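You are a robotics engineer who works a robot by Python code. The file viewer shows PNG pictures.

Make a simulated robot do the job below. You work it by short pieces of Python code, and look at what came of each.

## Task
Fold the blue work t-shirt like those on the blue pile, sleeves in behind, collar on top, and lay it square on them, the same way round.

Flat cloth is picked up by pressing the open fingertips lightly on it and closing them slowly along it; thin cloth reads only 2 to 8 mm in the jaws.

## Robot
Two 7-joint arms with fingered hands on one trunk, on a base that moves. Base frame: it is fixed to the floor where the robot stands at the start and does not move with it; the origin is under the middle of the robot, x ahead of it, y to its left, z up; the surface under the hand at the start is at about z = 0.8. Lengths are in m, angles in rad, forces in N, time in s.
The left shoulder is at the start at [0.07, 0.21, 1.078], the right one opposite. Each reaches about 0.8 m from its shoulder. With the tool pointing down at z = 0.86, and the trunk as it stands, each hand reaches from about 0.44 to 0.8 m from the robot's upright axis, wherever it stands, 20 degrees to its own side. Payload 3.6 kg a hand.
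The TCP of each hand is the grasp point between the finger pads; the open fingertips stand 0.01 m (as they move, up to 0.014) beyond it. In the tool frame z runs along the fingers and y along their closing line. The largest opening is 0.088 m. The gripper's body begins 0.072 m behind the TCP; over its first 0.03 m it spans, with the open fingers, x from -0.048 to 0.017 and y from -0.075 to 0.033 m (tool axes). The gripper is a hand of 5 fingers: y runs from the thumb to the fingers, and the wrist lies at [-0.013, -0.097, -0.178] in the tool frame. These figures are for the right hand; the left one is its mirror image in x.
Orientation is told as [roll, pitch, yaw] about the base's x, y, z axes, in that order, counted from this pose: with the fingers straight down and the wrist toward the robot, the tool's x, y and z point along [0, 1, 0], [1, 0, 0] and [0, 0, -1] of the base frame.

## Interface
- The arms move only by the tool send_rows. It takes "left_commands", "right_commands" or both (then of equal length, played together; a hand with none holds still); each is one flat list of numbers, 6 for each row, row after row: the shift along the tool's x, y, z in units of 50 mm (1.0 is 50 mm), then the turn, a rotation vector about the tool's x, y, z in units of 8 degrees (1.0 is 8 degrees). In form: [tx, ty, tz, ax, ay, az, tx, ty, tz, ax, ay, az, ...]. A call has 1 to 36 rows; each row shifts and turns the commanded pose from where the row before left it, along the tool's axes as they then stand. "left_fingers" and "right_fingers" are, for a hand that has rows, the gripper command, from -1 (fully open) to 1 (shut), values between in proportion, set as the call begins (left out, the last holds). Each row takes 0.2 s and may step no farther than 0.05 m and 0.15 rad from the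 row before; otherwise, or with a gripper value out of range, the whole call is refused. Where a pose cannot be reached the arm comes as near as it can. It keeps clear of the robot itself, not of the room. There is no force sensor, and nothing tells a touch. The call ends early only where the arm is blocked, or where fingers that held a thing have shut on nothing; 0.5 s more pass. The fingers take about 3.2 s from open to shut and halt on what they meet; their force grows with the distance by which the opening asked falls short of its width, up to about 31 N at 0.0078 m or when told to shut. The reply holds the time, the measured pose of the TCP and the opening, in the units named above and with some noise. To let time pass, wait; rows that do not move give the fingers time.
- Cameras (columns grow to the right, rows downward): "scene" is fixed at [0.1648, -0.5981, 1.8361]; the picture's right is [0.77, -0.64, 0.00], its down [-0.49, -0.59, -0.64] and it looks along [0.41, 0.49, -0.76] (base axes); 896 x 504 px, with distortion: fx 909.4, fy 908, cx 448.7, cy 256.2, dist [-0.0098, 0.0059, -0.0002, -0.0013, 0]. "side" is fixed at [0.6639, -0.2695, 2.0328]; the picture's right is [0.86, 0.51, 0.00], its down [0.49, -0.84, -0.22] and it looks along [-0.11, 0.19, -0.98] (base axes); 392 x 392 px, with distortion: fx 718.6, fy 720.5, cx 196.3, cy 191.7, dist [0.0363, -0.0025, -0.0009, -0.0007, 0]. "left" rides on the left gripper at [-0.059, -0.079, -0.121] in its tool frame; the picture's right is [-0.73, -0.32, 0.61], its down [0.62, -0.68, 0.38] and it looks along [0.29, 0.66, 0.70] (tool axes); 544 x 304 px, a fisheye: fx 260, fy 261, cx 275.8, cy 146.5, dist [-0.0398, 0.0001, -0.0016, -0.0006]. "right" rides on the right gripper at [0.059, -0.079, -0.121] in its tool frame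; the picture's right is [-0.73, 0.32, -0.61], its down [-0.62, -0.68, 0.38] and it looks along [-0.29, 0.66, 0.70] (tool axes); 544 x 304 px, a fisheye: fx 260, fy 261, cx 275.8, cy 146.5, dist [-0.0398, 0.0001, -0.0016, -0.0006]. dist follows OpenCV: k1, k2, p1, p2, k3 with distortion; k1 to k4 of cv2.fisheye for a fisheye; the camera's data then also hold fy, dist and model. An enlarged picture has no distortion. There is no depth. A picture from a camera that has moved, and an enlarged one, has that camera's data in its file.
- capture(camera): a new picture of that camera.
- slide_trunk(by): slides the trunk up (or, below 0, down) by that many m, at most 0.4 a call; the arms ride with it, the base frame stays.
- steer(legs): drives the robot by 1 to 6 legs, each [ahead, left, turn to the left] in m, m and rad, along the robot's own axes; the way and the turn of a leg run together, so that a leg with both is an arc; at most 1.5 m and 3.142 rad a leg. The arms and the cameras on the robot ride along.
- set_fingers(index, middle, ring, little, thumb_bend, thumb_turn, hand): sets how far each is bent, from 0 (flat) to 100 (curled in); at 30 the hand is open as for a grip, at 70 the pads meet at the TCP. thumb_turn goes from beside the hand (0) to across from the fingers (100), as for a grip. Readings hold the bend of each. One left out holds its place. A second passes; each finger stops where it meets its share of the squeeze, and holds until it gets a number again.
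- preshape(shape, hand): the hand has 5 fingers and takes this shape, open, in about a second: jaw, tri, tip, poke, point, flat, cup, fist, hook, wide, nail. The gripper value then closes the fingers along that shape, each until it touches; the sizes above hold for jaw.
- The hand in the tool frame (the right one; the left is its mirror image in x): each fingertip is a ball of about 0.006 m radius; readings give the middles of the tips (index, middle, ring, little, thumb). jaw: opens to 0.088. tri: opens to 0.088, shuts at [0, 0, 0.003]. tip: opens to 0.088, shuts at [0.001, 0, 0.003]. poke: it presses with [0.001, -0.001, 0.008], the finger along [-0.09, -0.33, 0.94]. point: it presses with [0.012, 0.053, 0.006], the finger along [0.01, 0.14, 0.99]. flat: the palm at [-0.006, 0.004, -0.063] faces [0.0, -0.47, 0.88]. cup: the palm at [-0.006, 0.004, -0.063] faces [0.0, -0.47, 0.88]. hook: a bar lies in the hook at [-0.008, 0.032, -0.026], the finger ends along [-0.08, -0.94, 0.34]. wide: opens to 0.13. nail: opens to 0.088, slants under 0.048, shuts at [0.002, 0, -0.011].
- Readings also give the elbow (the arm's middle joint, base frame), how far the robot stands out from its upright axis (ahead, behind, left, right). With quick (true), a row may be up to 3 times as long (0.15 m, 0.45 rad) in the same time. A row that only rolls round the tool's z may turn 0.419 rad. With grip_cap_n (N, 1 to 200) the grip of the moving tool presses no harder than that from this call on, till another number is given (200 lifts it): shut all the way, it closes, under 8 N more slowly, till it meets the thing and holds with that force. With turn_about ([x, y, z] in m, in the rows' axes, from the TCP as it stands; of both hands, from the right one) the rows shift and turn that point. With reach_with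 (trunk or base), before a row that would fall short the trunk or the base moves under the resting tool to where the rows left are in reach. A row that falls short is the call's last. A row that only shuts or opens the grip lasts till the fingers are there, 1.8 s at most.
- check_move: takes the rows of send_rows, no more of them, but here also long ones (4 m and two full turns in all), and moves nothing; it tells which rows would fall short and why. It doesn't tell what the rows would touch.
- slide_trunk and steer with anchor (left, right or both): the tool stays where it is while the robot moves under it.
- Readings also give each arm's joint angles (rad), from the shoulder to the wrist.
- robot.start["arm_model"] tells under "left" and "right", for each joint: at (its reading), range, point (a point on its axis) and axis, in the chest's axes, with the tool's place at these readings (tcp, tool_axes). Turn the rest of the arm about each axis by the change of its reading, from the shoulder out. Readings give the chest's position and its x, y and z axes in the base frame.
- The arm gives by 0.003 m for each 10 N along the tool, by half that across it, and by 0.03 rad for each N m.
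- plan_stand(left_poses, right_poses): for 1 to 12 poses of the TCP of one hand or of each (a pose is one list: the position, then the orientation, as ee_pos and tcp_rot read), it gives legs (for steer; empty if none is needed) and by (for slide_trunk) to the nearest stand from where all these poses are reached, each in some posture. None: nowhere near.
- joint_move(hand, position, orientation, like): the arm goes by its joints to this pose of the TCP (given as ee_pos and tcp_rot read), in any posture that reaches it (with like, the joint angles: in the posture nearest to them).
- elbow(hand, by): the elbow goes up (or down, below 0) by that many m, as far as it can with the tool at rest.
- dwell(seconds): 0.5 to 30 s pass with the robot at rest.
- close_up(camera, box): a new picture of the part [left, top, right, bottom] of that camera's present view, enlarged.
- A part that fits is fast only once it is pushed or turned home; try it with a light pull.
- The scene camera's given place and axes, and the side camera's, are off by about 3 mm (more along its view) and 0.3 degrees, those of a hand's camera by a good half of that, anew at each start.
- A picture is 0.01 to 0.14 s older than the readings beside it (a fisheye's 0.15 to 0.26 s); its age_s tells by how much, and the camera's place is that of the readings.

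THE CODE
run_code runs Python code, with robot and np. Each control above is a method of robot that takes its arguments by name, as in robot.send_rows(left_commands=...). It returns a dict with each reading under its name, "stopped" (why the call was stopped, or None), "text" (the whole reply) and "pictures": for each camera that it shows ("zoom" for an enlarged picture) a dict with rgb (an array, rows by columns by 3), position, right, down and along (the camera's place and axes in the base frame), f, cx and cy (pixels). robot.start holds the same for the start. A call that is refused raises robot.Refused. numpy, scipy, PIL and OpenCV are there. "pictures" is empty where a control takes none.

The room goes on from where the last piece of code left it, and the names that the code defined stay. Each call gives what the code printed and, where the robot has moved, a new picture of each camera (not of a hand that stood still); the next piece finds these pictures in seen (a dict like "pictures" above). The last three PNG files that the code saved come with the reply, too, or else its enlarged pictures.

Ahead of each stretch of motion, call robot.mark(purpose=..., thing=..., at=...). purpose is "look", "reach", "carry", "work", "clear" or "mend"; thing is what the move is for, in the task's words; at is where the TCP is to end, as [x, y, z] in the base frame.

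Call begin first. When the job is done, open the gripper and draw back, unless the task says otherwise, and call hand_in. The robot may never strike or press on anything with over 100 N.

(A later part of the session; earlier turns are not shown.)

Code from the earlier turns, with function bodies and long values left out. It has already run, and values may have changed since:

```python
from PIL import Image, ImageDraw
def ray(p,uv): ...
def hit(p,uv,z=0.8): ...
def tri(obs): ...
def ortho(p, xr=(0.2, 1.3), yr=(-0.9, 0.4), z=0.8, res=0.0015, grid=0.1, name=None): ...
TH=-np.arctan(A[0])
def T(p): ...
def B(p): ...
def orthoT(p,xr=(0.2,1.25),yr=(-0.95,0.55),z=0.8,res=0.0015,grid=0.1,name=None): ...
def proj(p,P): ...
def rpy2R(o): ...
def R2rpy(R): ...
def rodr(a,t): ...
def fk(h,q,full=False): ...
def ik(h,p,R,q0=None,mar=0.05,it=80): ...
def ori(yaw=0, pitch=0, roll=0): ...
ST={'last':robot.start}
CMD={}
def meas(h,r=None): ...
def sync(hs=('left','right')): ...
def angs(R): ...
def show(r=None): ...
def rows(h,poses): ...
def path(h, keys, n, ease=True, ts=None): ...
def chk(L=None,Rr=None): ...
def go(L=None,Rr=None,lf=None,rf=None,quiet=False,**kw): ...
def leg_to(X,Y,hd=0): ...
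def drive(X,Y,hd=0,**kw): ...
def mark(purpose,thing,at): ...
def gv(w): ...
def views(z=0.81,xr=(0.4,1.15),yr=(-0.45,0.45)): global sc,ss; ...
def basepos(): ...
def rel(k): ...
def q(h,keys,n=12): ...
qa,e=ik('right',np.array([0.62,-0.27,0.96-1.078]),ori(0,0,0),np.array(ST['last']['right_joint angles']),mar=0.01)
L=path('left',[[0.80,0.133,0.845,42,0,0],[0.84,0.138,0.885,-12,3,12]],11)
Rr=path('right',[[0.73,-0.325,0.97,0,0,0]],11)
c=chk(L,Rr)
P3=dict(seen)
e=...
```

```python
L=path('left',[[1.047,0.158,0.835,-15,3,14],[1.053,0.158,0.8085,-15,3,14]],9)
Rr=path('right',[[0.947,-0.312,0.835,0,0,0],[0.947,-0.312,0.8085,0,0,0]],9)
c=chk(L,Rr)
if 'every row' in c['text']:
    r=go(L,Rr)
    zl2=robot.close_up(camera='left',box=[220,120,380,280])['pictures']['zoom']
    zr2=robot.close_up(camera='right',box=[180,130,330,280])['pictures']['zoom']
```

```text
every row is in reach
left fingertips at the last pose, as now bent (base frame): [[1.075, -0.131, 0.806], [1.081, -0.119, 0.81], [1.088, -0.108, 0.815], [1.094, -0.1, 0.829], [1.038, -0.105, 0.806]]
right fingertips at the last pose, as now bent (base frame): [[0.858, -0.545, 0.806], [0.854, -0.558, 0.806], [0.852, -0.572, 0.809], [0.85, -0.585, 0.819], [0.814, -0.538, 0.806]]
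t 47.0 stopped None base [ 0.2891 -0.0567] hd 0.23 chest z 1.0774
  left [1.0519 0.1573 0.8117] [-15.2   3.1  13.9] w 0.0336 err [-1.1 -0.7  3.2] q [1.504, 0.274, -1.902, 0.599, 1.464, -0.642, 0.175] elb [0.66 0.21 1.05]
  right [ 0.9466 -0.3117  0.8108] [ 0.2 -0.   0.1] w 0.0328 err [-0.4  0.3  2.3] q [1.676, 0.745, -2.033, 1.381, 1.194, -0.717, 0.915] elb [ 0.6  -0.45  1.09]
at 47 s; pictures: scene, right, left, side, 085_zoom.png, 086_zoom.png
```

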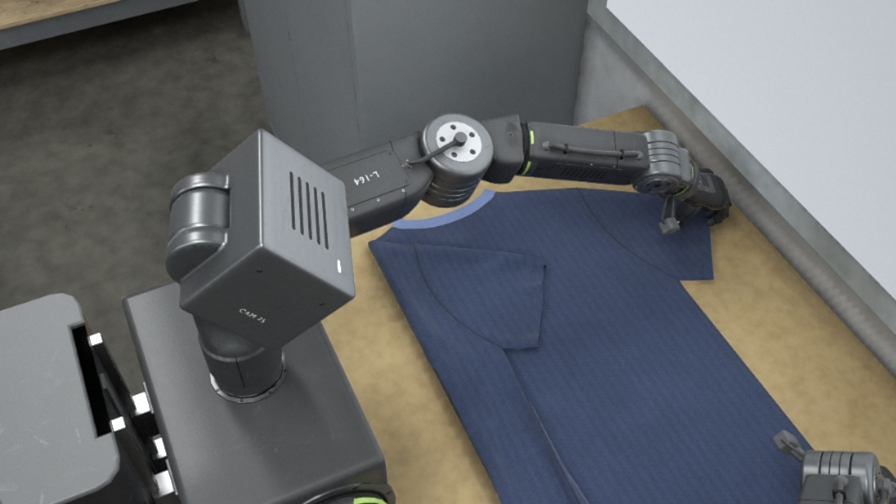

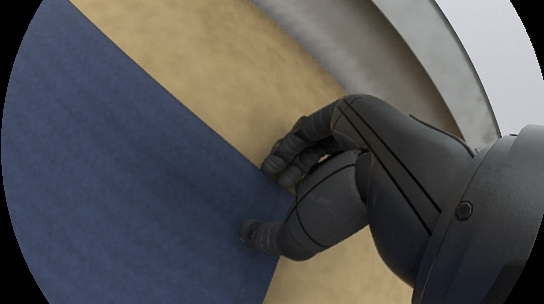

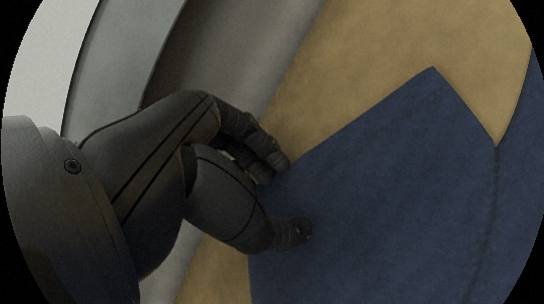

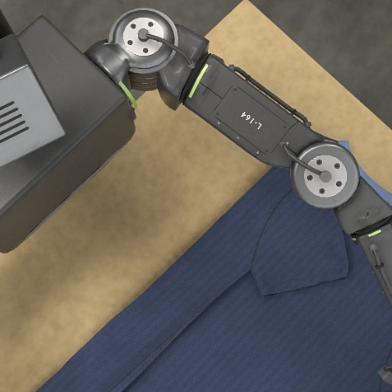

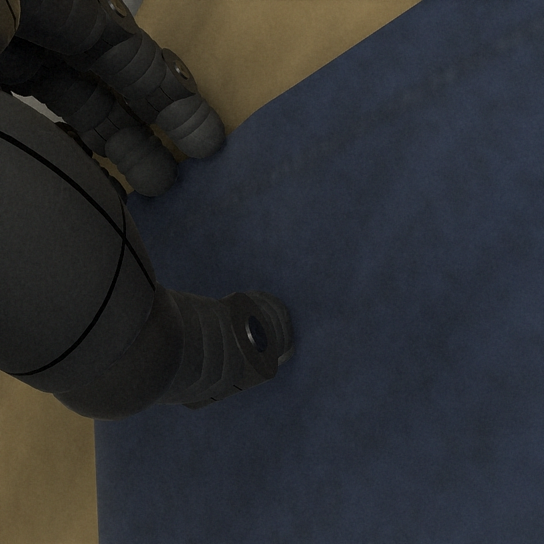

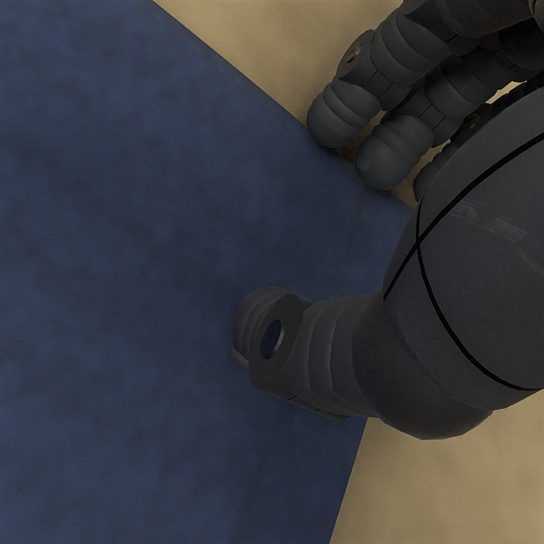

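```python
L=path('left',[[1.053-0.0135,0.158+0.0036,0.8085,-15,3,14]],5,ease=False); L+=[L[-1]]*3
Rr=path('right',[[0.933,-0.312,0.8085,0,0,0]],5,ease=False); Rr+=[Rr[-1]]*3
r=go(L,Rr,lf=1,rf=1)
print(r['left_fingertips'],r['right_fingertips'],r['left_bend'],r['right_bend'])
zl2=robot.close_up(camera='left',box=[240,140,350,250])['pictures']['zoom']
zr2=robot.close_up(camera='right',box=[200,140,310,250])['pictures']['zoom']
za=robot.close_up(camera='scene',box=[630,170,780,260])['pictures']['zoom']
```

```text
t 49.3 stopped None base [ 0.2891 -0.0567] hd 0.23 chest z 1.0771
  left [1.0387 0.161  0.8123] [-15.2   3.4  13.9] w 0.0 err [-0.8 -0.6  3.8] q [1.543, 0.356, -1.948, 0.777, 1.374, -0.635, 0.323] elb [0.65 0.24 1.06]
  right [ 0.9327 -0.3114  0.812 ] [ 0.2 -0.   0.1] w 0.0 err [-0.3  0.6  3.5] q [1.688, 0.785, -2.033, 1.457, 1.145, -0.737, 0.963] elb [ 0.6  -0.46  1.09]
[[-0.0058, 0.0031, 0.0035], [0.0098, -0.0004, 0.0047], [0.0233, -0.0019, -0.0004], [0.0358, 0.0, -0.01], [-0.0006, -0.0054, 0.0028]] [[0.0055, 0.0047, 0.0036], [-0.0095, 0.0034, 0.0049], [-0.023, -0.0017, -0.0006], [-0.0361, 0.0004, -0.0102], [0.0001, -0.0056, 0.0039]] [69.0, 71.0, 72.0, 72.0, 70.0, 100.0] [67.0, 70.0, 72.0, 72.0, 70.0, 100.0]
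at 51 s; pictures: scene, right, left, side, 089_zoom.png, 090_zoom.png, 091_zoom.png
```

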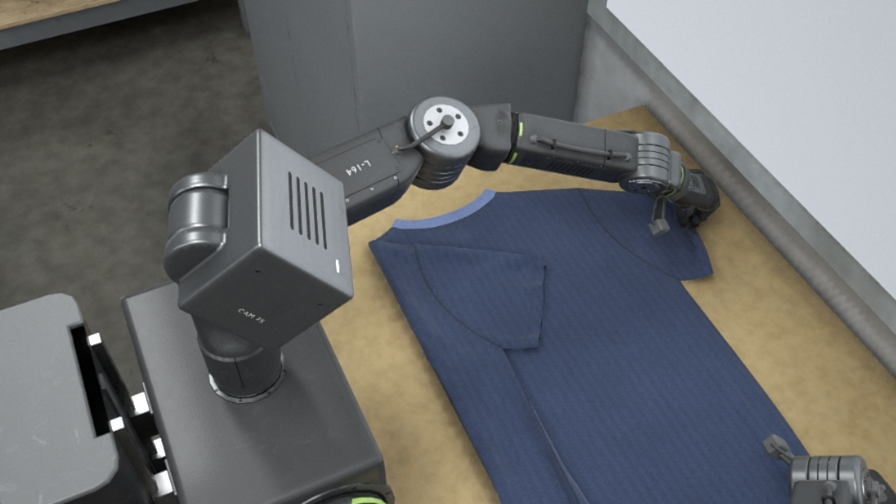

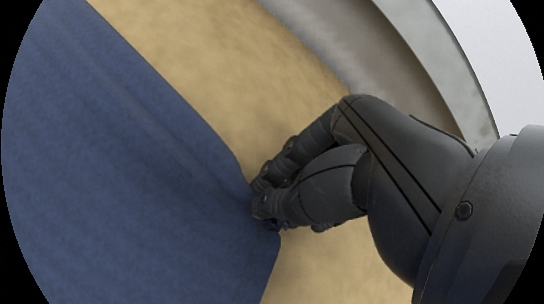

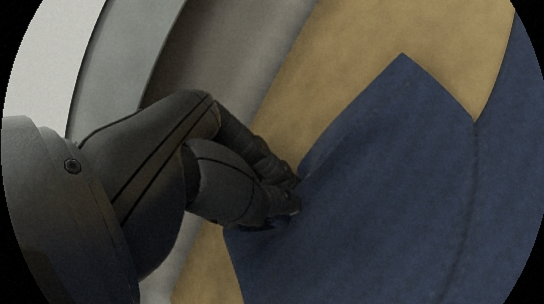

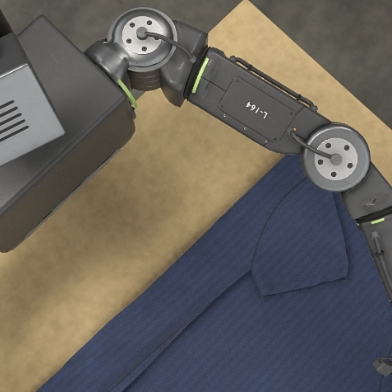

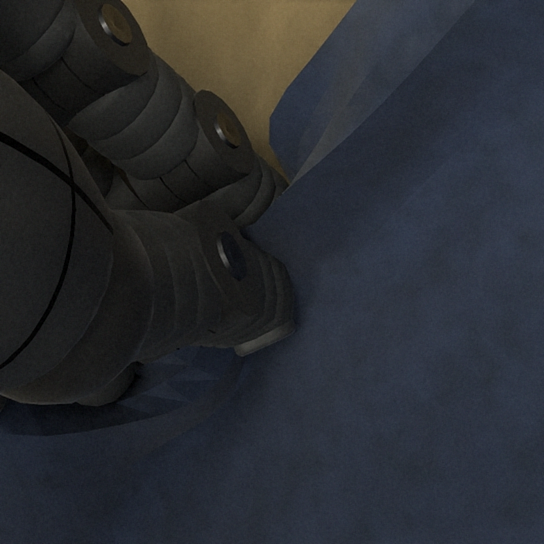

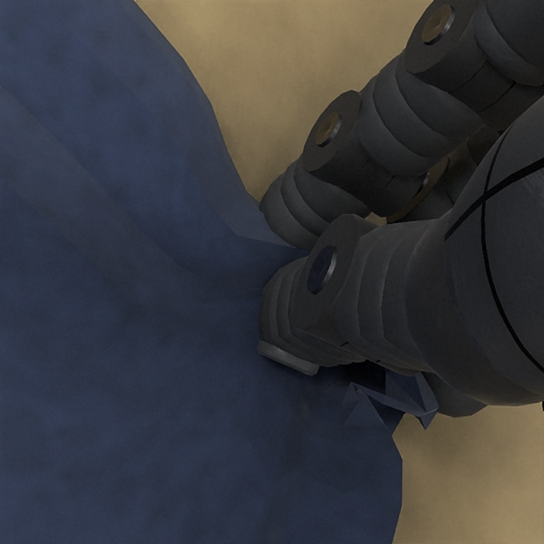

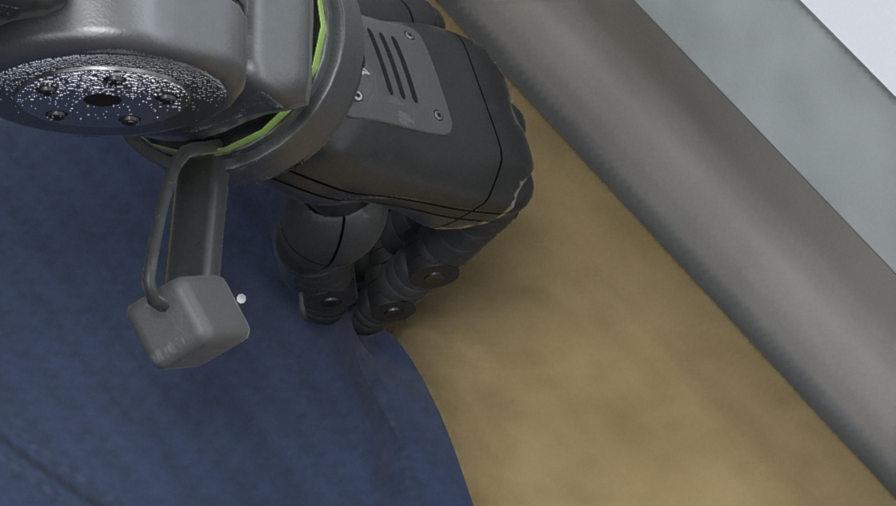

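```python
mark('work','far side of the blue work t-shirt',[0.665,0.164,0.83])
L=path('left',[[1.02,0.162,0.85,-13,6,12],[0.97,0.164,0.912,-8,12,8],[0.922,0.164,0.945,-4,18,4]],11)
Rr=path('right',[[0.928,-0.312,0.826,0,4,0],[0.917,-0.312,0.843,0,11,0],[0.903,-0.312,0.855,0,18,0]],11)
c=chk(L,Rr)
if 'every row' in c['text']:
    r=go(L,Rr)
    zr2=robot.close_up(camera='right',box=[160,110,350,300])['pictures']['zoom']
```

```text
every row is in reach
left fingertips at the last pose, as now bent (base frame): [[0.934, -0.084, 0.942], [0.936, -0.068, 0.942], [0.937, -0.054, 0.946], [0.94, -0.042, 0.957], [0.929, -0.075, 0.941]]
right fingertips at the last pose, as now bent (base frame): [[0.8, -0.53, 0.853], [0.795, -0.544, 0.851], [0.785, -0.555, 0.854], [0.781, -0.567, 0.865], [0.789, -0.533, 0.849]]
t 55.3 stopped None base [ 0.2891 -0.0567] hd 0.23 chest z 1.0773
  left [0.9205 0.1644 0.9458] [-4.1 18.2  3.8] w 0.0 err [-1.5  0.4  0.8] q [1.899, 0.888, -1.972, 1.822, 0.798, -0.888, 1.222] elb [0.56 0.38 1.14]
  right [ 0.9032 -0.3117  0.8546] [-0.1 18.  -0. ] w 0.0 err [ 0.2  0.3 -0.4] q [1.681, 1.012, -1.976, 1.855, 0.515, -0.799, 1.422] elb [ 0.55 -0.51  1.09]
at 56 s; pictures: scene, right, left, side, 095_zoom.png
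```

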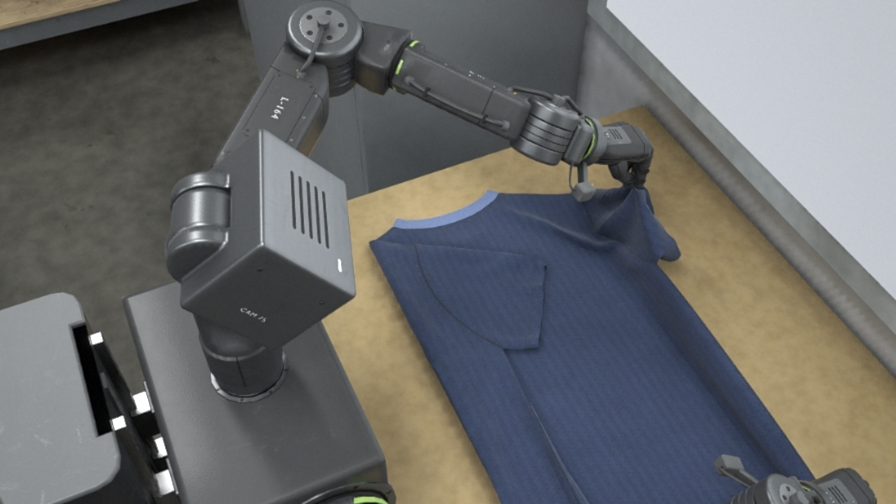

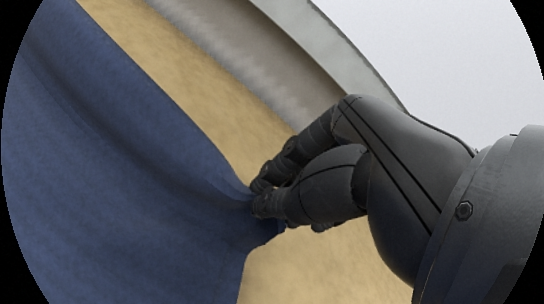

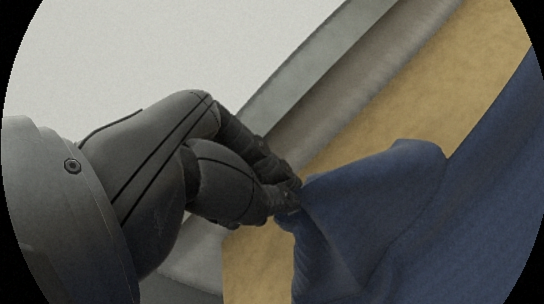

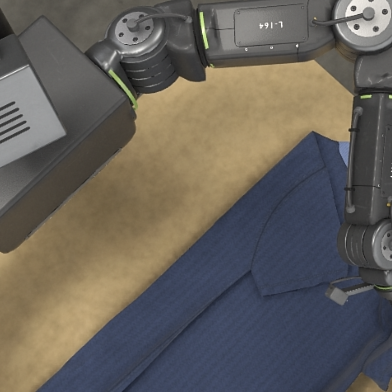

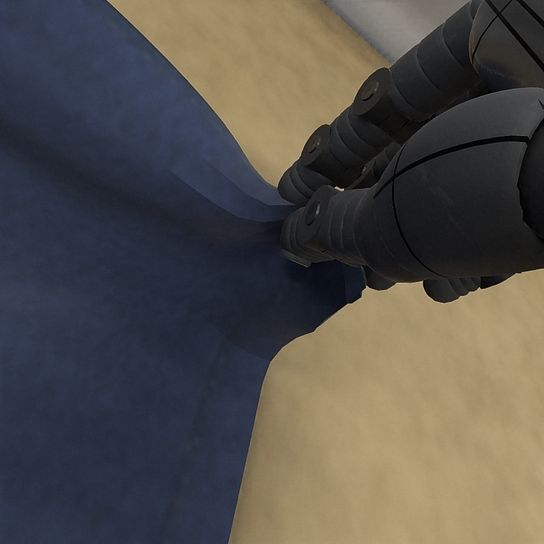

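```python
za=robot.close_up(camera='scene',box=[500,150,740,300])['pictures']['zoom']
zl2=robot.close_up(camera='left',box=[230,110,480,304])['pictures']['zoom']
```

```text
at 61 s; pictures: 097_zoom.png, 098_zoom.png
```

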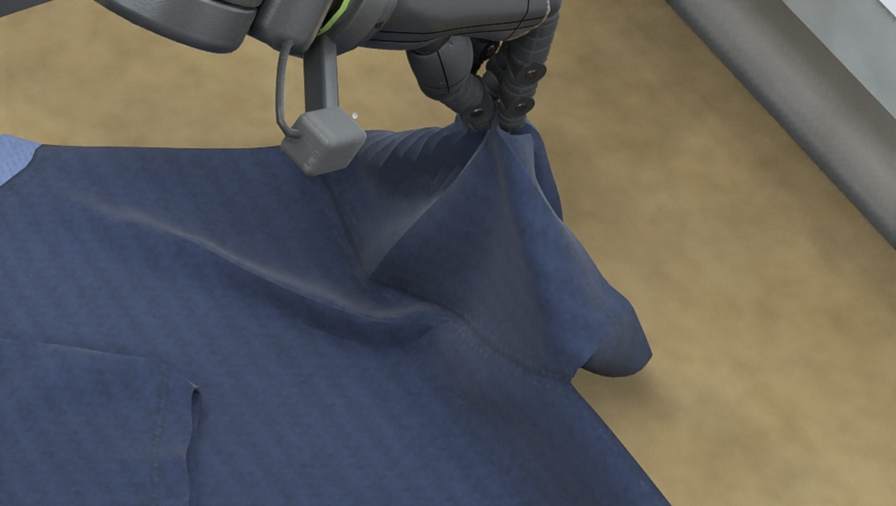

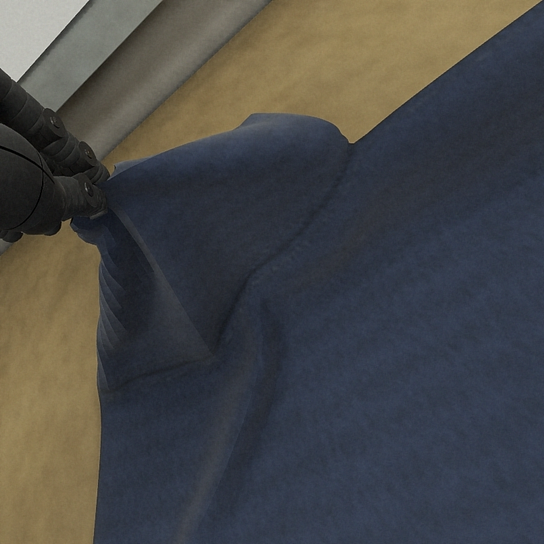

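```python
r=drive(0.172,-0.055)
L=path('left',[[0.755,0.164,0.925,3,24,0],[0.70,0.164,0.885,8,30,0],[0.675,0.164,0.855,10,33,0]],11)
Rr=path('right',[[0.778,-0.312,0.852,0,24,0],[0.768,-0.312,0.846,0,30,0],[0.760,-0.312,0.838,0,33,0]],11)
c=chk(L,Rr)
```

```text
t 66.0 stopped None base [ 0.1783 -0.0546] hd 0.06 chest z 1.0773
  left [0.8072 0.1628 0.9469] [-4.2 18.2  3.7] w 0.0 err [0. 0. 0.] q [1.901, 0.89, -1.972, 1.824, 0.799, -0.888, 1.222] elb [0.45 0.38 1.14]
  right [ 0.7876 -0.3134  0.8562] [-0.3 18.2 -0. ] w 0.0 err [0. 0. 0.] q [1.682, 1.014, -1.976, 1.857, 0.515, -0.801, 1.421] elb [ 0.43 -0.51  1.09]
every row is in reach
left fingertips at the last pose, as now bent (base frame): [[0.701, -0.021, 0.853], [0.699, -0.006, 0.851], [0.696, 0.009, 0.853], [0.693, 0.022, 0.863], [0.693, -0.013, 0.849]]
right fingertips at the last pose, as now bent (base frame): [[0.663, -0.493, 0.837], [0.658, -0.508, 0.835], [0.648, -0.519, 0.836], [0.641, -0.53, 0.846], [0.653, -0.497, 0.832]]
at 67 s; pictures: scene, right, left, side
```

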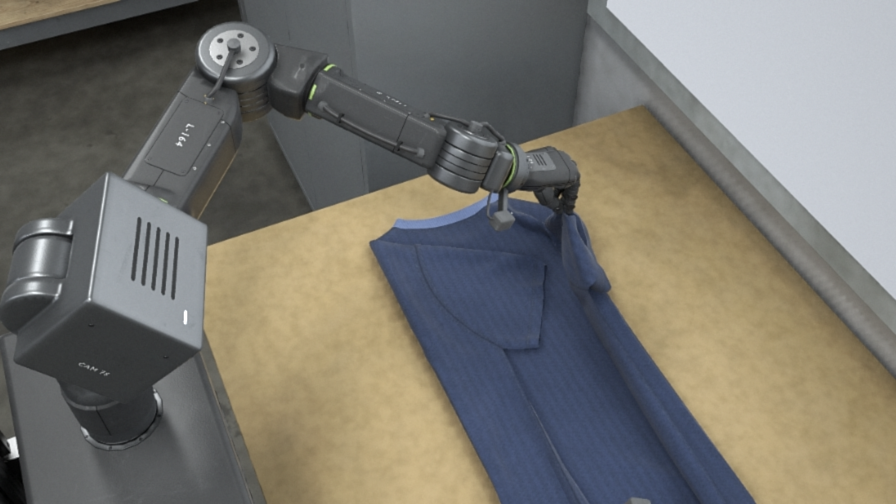

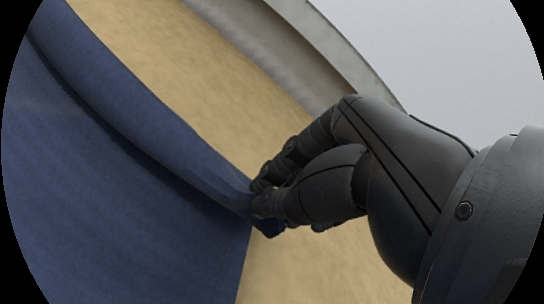

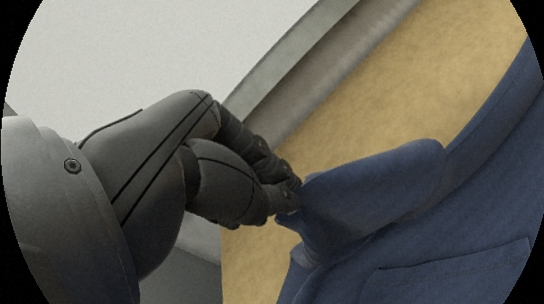

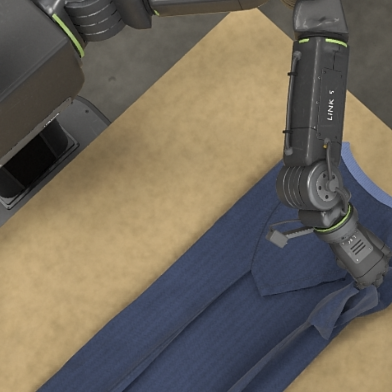

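```python
r=go(L,Rr)
views()
```

```text
t 74.0 stopped None base [ 0.1783 -0.0546] hd 0.06 chest z 1.0781
  left [0.6757 0.1646 0.854 ] [ 9.9 32.8 -0.1] w 0.0 err [ 0.7  0.6 -1. ] q [0.759, 1.068, -1.189, 2.367, -0.145, -1.408, 1.494] elb [0.37 0.41 0.96]
  right [ 0.761  -0.3122  0.8374] [ 0.1 32.8  0.1] w 0.0 err [ 1.  -0.2 -0.6] q [1.44, 1.117, -1.897, 2.014, -0.098, -0.888, 1.775] elb [ 0.4  -0.53  1.05]
at 74 s; pictures: scene, right, left, side, a.png, b.png
```

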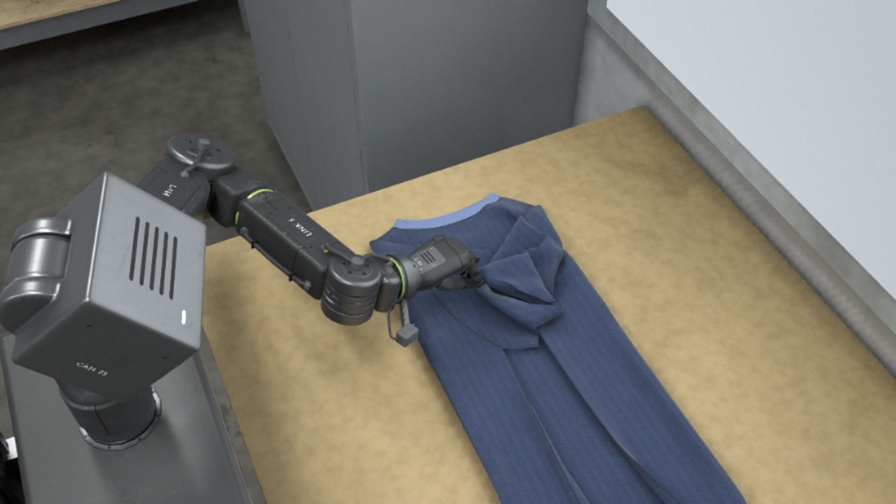

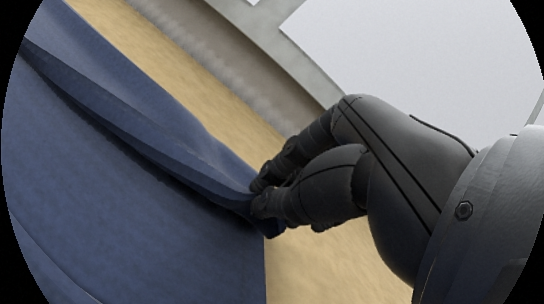

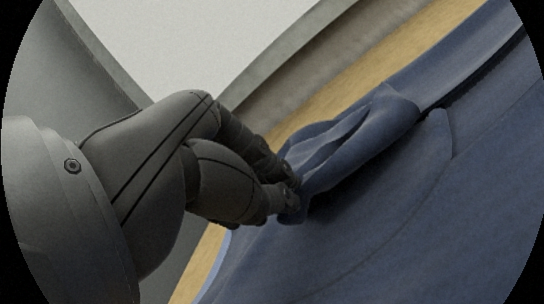

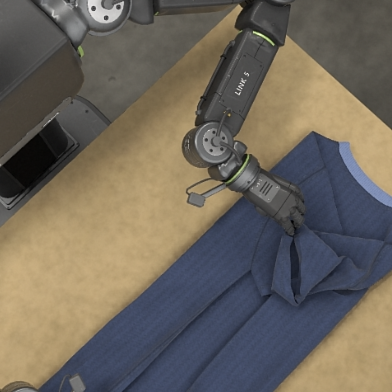

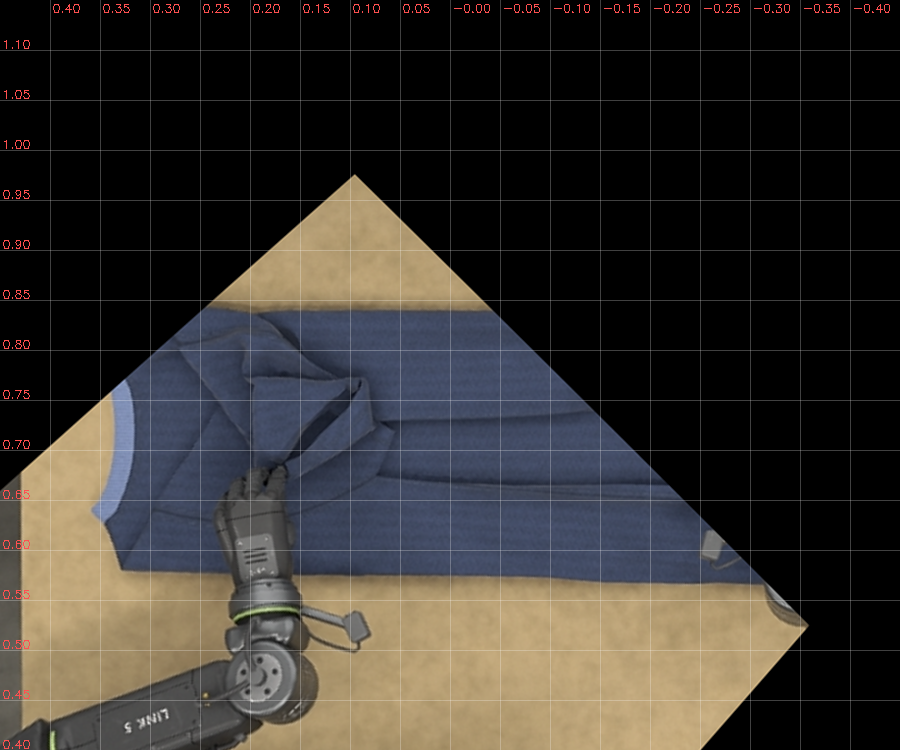

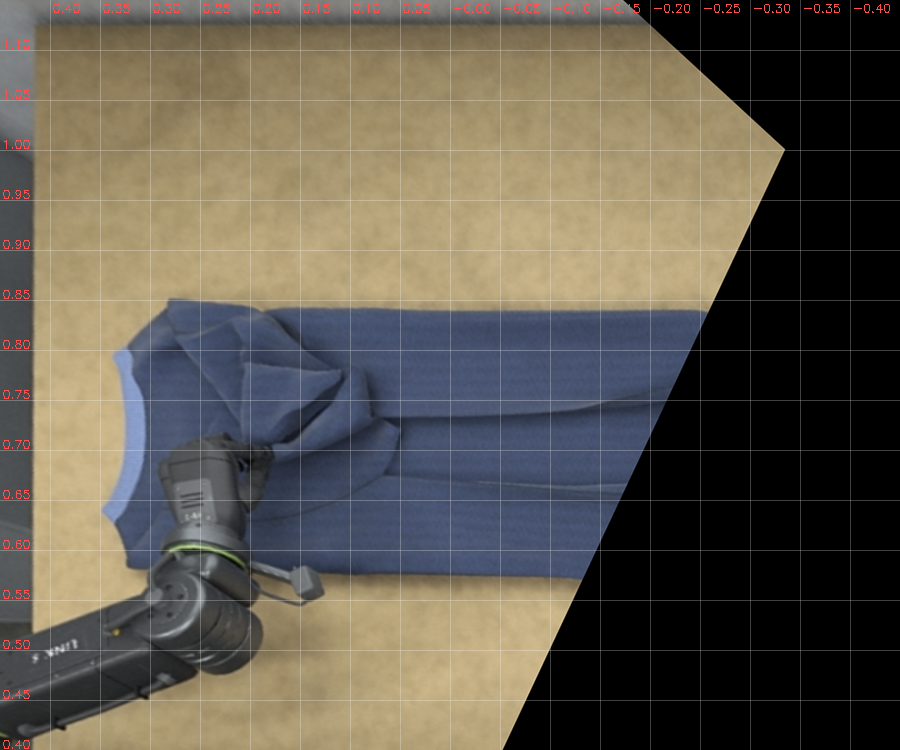

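```python
za=robot.close_up(camera='scene',box=[380,180,640,360])['pictures']['zoom']
zs2=robot.close_up(camera='side',box=[240,170,392,340])['pictures']['zoom']
zl2=robot.close_up(camera='left',box=[240,60,460,250])['pictures']['zoom']
```

```text
at 74 s; pictures: 106_zoom.png, 107_zoom.png, 108_zoom.png
```

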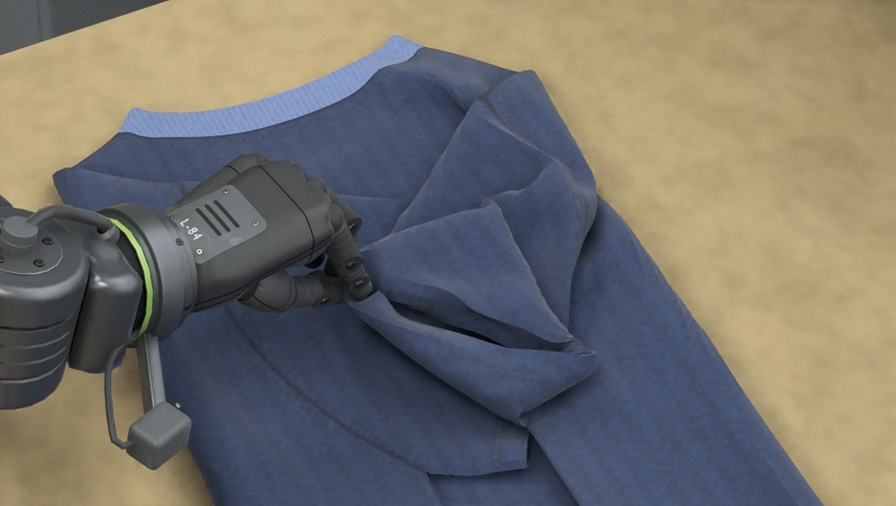

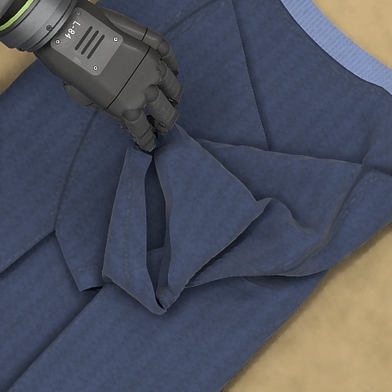

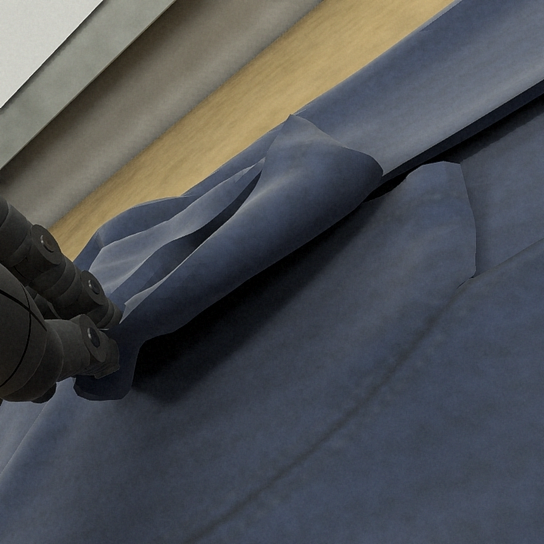

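```python
L=path('left',[[0.672,0.166,0.838,8,28,0]],3); Rr=path('right',[[0.758,-0.312,0.828,0,32,0]],3)
sv=dict(CMD); CMD['left']=L[-1]; CMD['right']=Rr[-1]
L2=[L[-1]]*2+path('left',[[0.66,0.167,0.838,7,22,0],[0.635,0.168,0.845,3,12,0],[0.63,0.17,0.90,0,4,0]],12,ts=[0.35,0.68,1])
R2=[Rr[-1]]*2+path('right',[[0.746,-0.312,0.829,0,27,0],[0.715,-0.312,0.835,0,17,0],[0.69,-0.312,0.90,0,4,0]],12,ts=[0.35,0.68,1])
CMD.update(sv)
c=chk(L+L2,Rr+R2)
if 'every row' in c['text']:
    r=go(L,Rr,quiet=True)
    mark('clear','far side of the blue work t-shirt',[0.63,0.17,0.90])
    r=go(L2,R2,lf=gv(0.04),rf=gv(0.04))
    views()
```

```text
every row is in reach
left fingertips at the last pose, as now bent (base frame): [[0.656, -0.004, 0.896], [0.656, 0.012, 0.895], [0.658, 0.026, 0.899], [0.662, 0.038, 0.909], [0.65, 0.005, 0.896]]
right fingertips at the last pose, as now bent (base frame): [[0.595, -0.475, 0.896], [0.589, -0.49, 0.895], [0.58, -0.501, 0.899], [0.578, -0.514, 0.909], [0.583, -0.479, 0.896]]
t 79.9 stopped None base [ 0.1783 -0.0546] hd 0.06 chest z 1.0774
  left [0.631  0.1702 0.8992] [-0.1  4.   0.1] w 0.0409 err [ 1.   0.2 -0.8] q [1.14, 1.206, -1.124, 2.386, 0.846, -1.401, 1.148] elb [0.37 0.43 1.03]
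  right [ 0.6912 -0.3119  0.8996] [0.1 3.8 0. ] w 0.0406 err [ 1.2  0.1 -0.4] q [1.866, 1.183, -1.932, 2.136, 0.972, -1.059, 1.143] elb [ 0.38 -0.54  1.11]
at 80 s; pictures: scene, right, left, side, a.png, b.png
```

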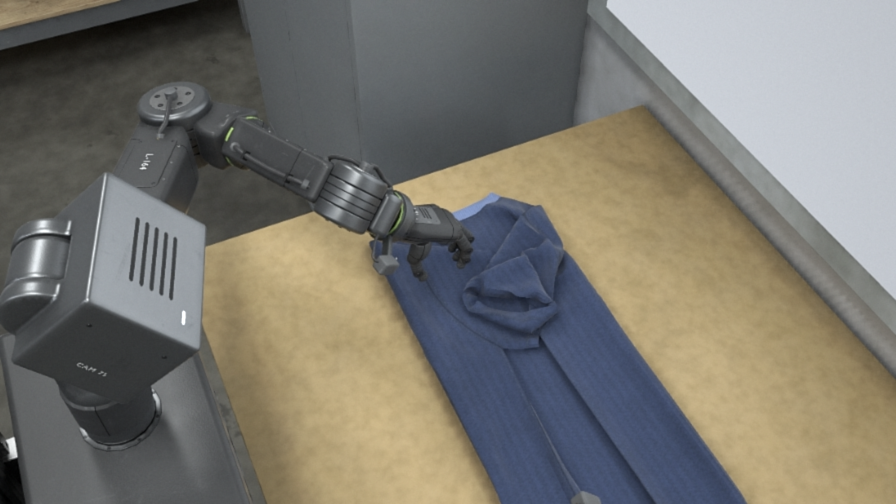

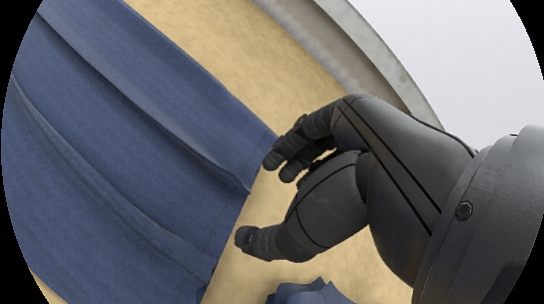

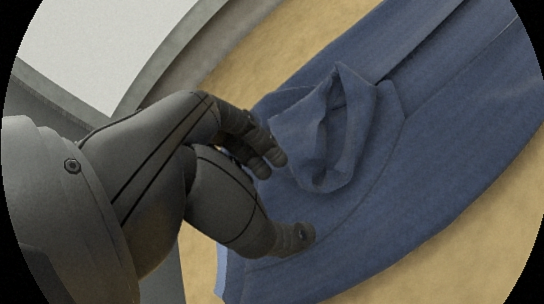

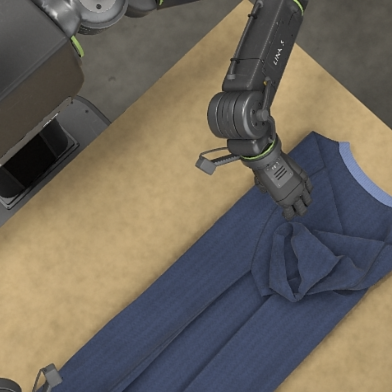

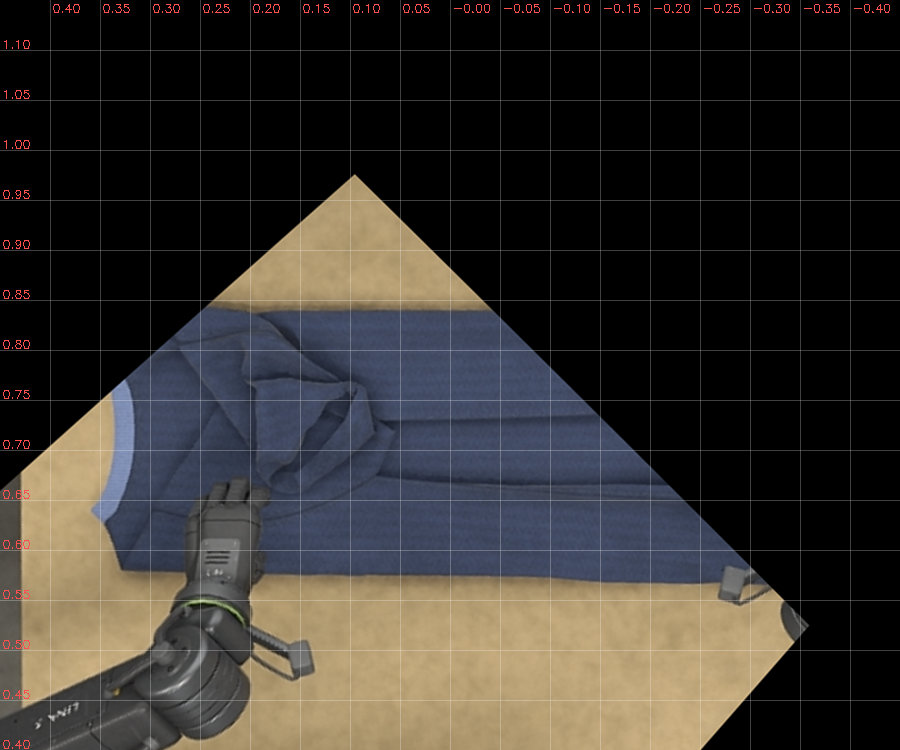

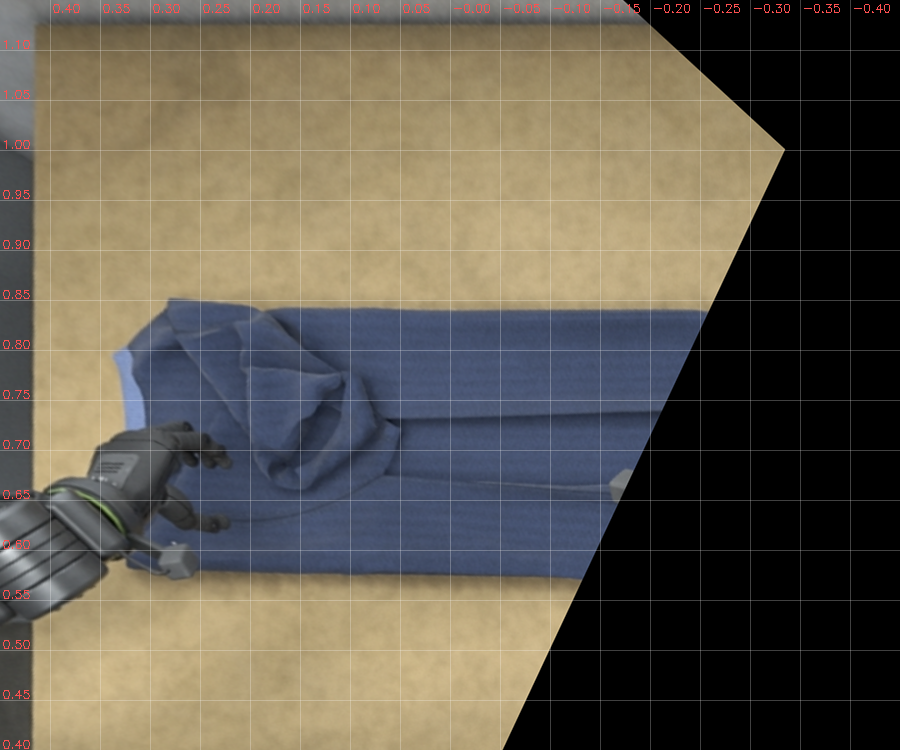

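```python
za=robot.close_up(camera='scene',box=[440,190,620,350])['pictures']['zoom']
zs2=robot.close_up(camera='side',box=[252,190,392,330])['pictures']['zoom']
zl2=robot.close_up(camera='left',box=[245,45,405,205])['pictures']['zoom']
```

```text
at 80 s; pictures: 115_zoom.png, 116_zoom.png, 117_zoom.png
```

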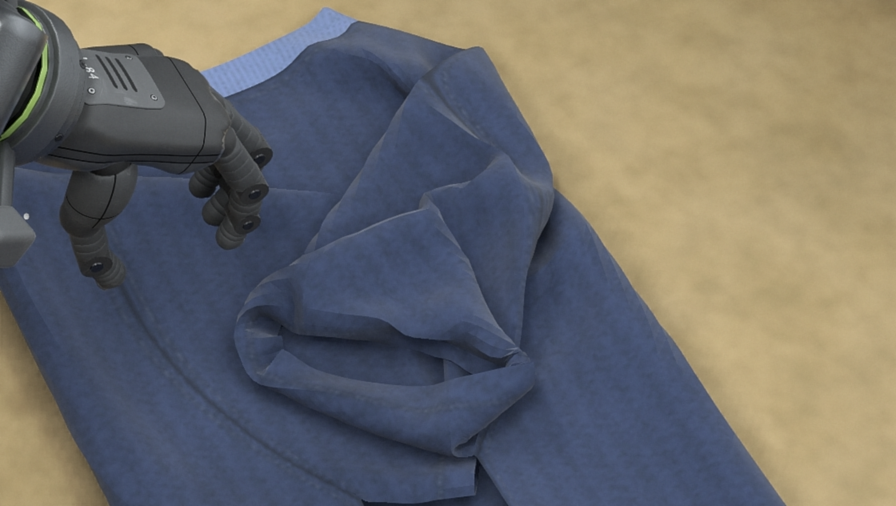

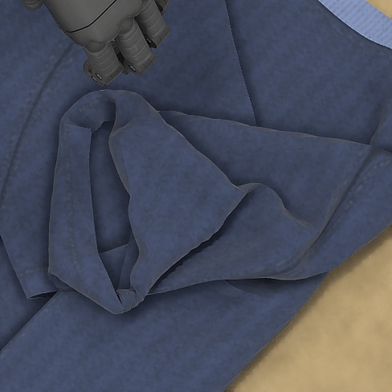

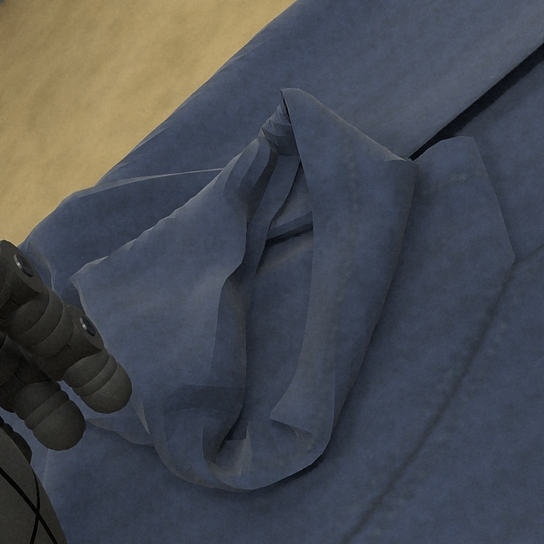

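```python
for k,o in dict(lowcorner=[(zl2,(284,90)),(za,(530,365)),(zs2,(120,312))],innerfold=[(zl2,(416,163)),(za,(457,452)),(zs2,(49,272))],innerlip_end=[(zl2,(271,416)),(za,(283,349)),(zs2,(91,131))],outer_ridge=[(zl2,(74,277)),(za,(433,205)),(zs2,(244,188))],outerlip=[(zl2,(232,280)),(za,(408,335)),(zs2,(128,205))],tipround=[(zl2,(225,490)),(za,(236,330)),(zs2,(102,91))]).items():
    X,e=tri(o); print(k,T(X).round(4),np.round(e,4))
for z in (0.83,0.84): print(z,'innerlip mid',T(hit(zs2,(92,215),z)[0]).round(3),T(hit(za,(380,383),z)[0]).round(3),T(hit(zl2,(311,290),z)[0]).round(3))
orthoT(zs2,xr=(0.6,0.9),yr=(0.0,0.33),z=0.835,res=0.0005,grid=0.02,name='a.png');
```

```text
lowcorner [0.7648 0.0832 0.8418] [0.0025 0.0029 0.0012]
innerfold [0.7213 0.0709 0.8192] [0.0018 0.0042 0.0044]
innerlip_end [0.6791 0.1524 0.8182] [0.0018 0.0028 0.0025]
outer_ridge [0.7684 0.1847 0.8408] [0.002  0.0051 0.0055]
outerlip [0.7286 0.1348 0.8241] [0.0039 0.0059 0.0044]
tipround [0.6672 0.1756 0.8154] [0.0042 0.005  0.0029]
0.83 innerlip mid [0.713 0.116 0.83 ] [0.704 0.106 0.83 ] [0.701 0.119 0.83 ]
0.84 innerlip mid [0.713 0.114 0.84 ] [0.701 0.1   0.84 ] [0.692 0.119 0.84 ]
at 80 s; pictures: a.png
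```

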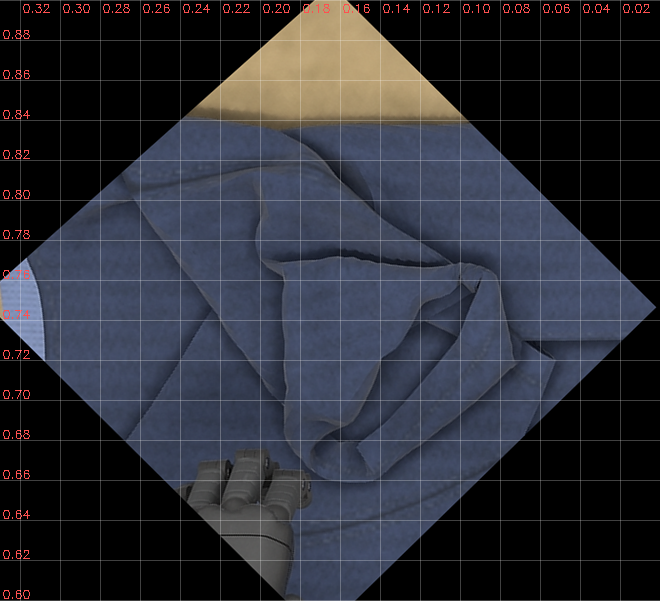

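```python
L=path('left',[[0.75,0.225,0.895,-8,0,0],[0.826,0.25,0.865,-15,0,0],[0.830,0.252,0.8135,-15,0,0]],13)
c=chk(L,None)
if 'every row' in c['text']:
    mark('mend','far shoulder of the blue work t-shirt',[0.832,0.292,0.814])
    r=go(L,None,lf=gv(0.012))
    zl2=robot.close_up(camera='left',box=[200,90,400,290])['pictures']['zoom']
    za=robot.close_up(camera='scene',box=[440,150,620,310])['pictures']['zoom']
```

```text
every row is in reach
left fingertips at the last pose, as now bent (base frame): [[0.888, 0.014, 0.81], [0.895, 0.026, 0.81], [0.903, 0.037, 0.813], [0.91, 0.048, 0.824], [0.845, 0.044, 0.811]]
t 83.0 stopped None base [ 0.1783 -0.0546] hd 0.06 chest z 1.0779
  left [0.8303 0.2525 0.8151] [-15.2   0.1   0.1] w 0.0119 err [0.3 0.5 1.6] q [1.166, 0.846, -1.171, 1.265, 1.218, -0.93, 0.122] elb [0.46 0.37 1.  ]
  right [ 0.6906 -0.3122  0.9001] [0.1 3.9 0. ] w 0.0406 err [ 0.6 -0.2  0.1] q [1.866, 1.185, -1.934, 2.14, 0.969, -1.061, 1.145] elb [ 0.38 -0.54  1.11]
at 83 s; pictures: scene, left, side, 120_zoom.png, 121_zoom.png
```

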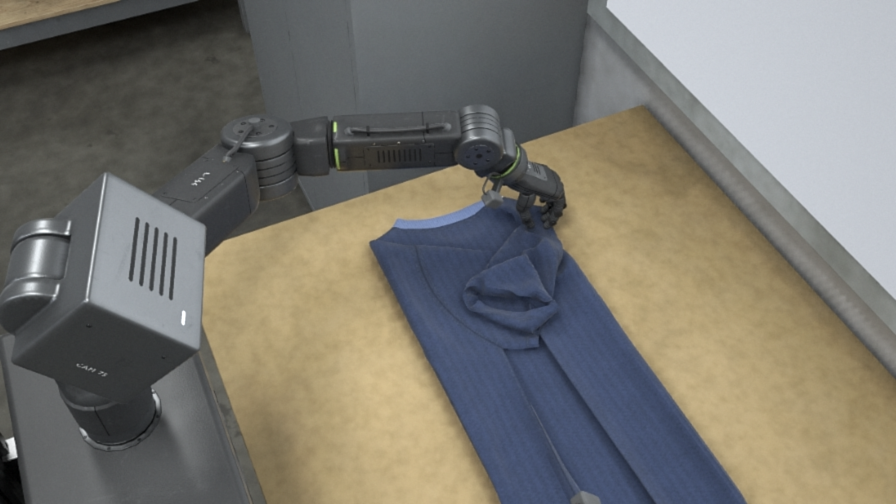

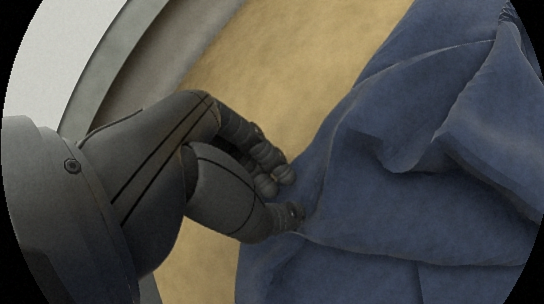

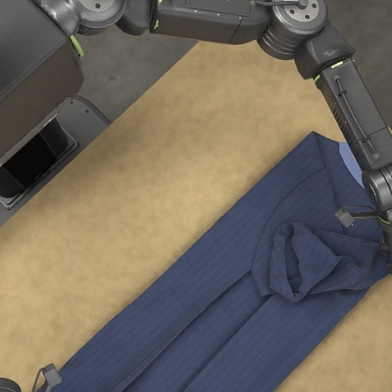

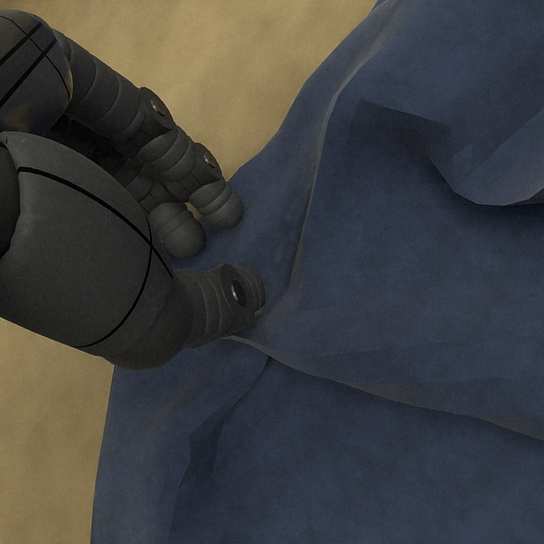

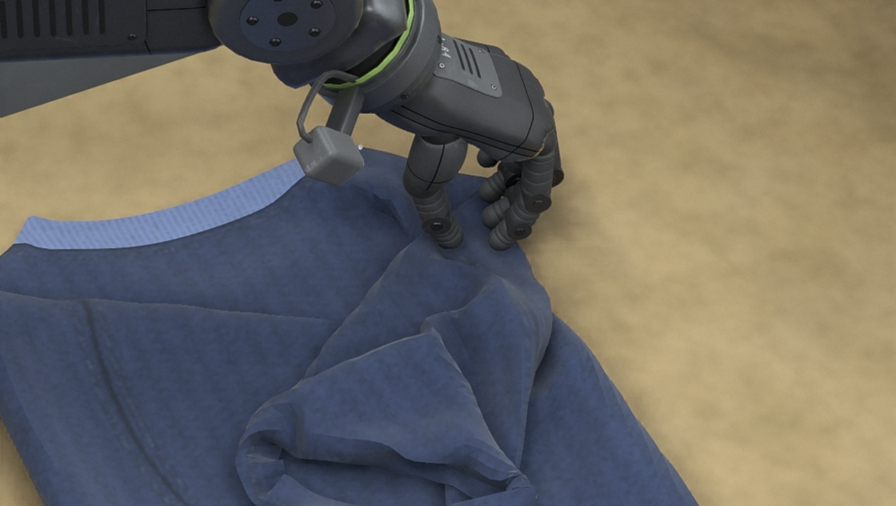

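```python
L=path('left',[[0.829,0.292,0.8130,-15,0,0]],7)
r=go(L,None)
za=robot.close_up(camera='scene',box=[360,150,620,330])['pictures']['zoom']
orthoT(robot.capture(camera='scene')['pictures']['scene'],xr=(0.5,0.95),yr=(-0.1,0.45),z=0.81,res=0.0007,grid=0.05,name='b.png');
Image.fromarray(za['rgb']).save('a.png')
```

```text
t 84.9 stopped None base [ 0.1783 -0.0546] hd 0.06 chest z 1.0778
  left [0.8302 0.2899 0.8151] [-15.2   0.1   0. ] w 0.011 err [ 1.2 -2.1  2.1] q [1.155, 0.876, -1.136, 1.189, 1.297, -0.923, -0.014] elb [0.45 0.37 1.  ]
  right [ 0.6908 -0.3126  0.8998] [0.1 3.9 0. ] w 0.0406 err [ 0.8 -0.6 -0.2] q [1.866, 1.183, -1.934, 2.138, 0.97, -1.061, 1.145] elb [ 0.38 -0.54  1.11]
at 85 s; pictures: scene, left, side, b.png, a.png
```

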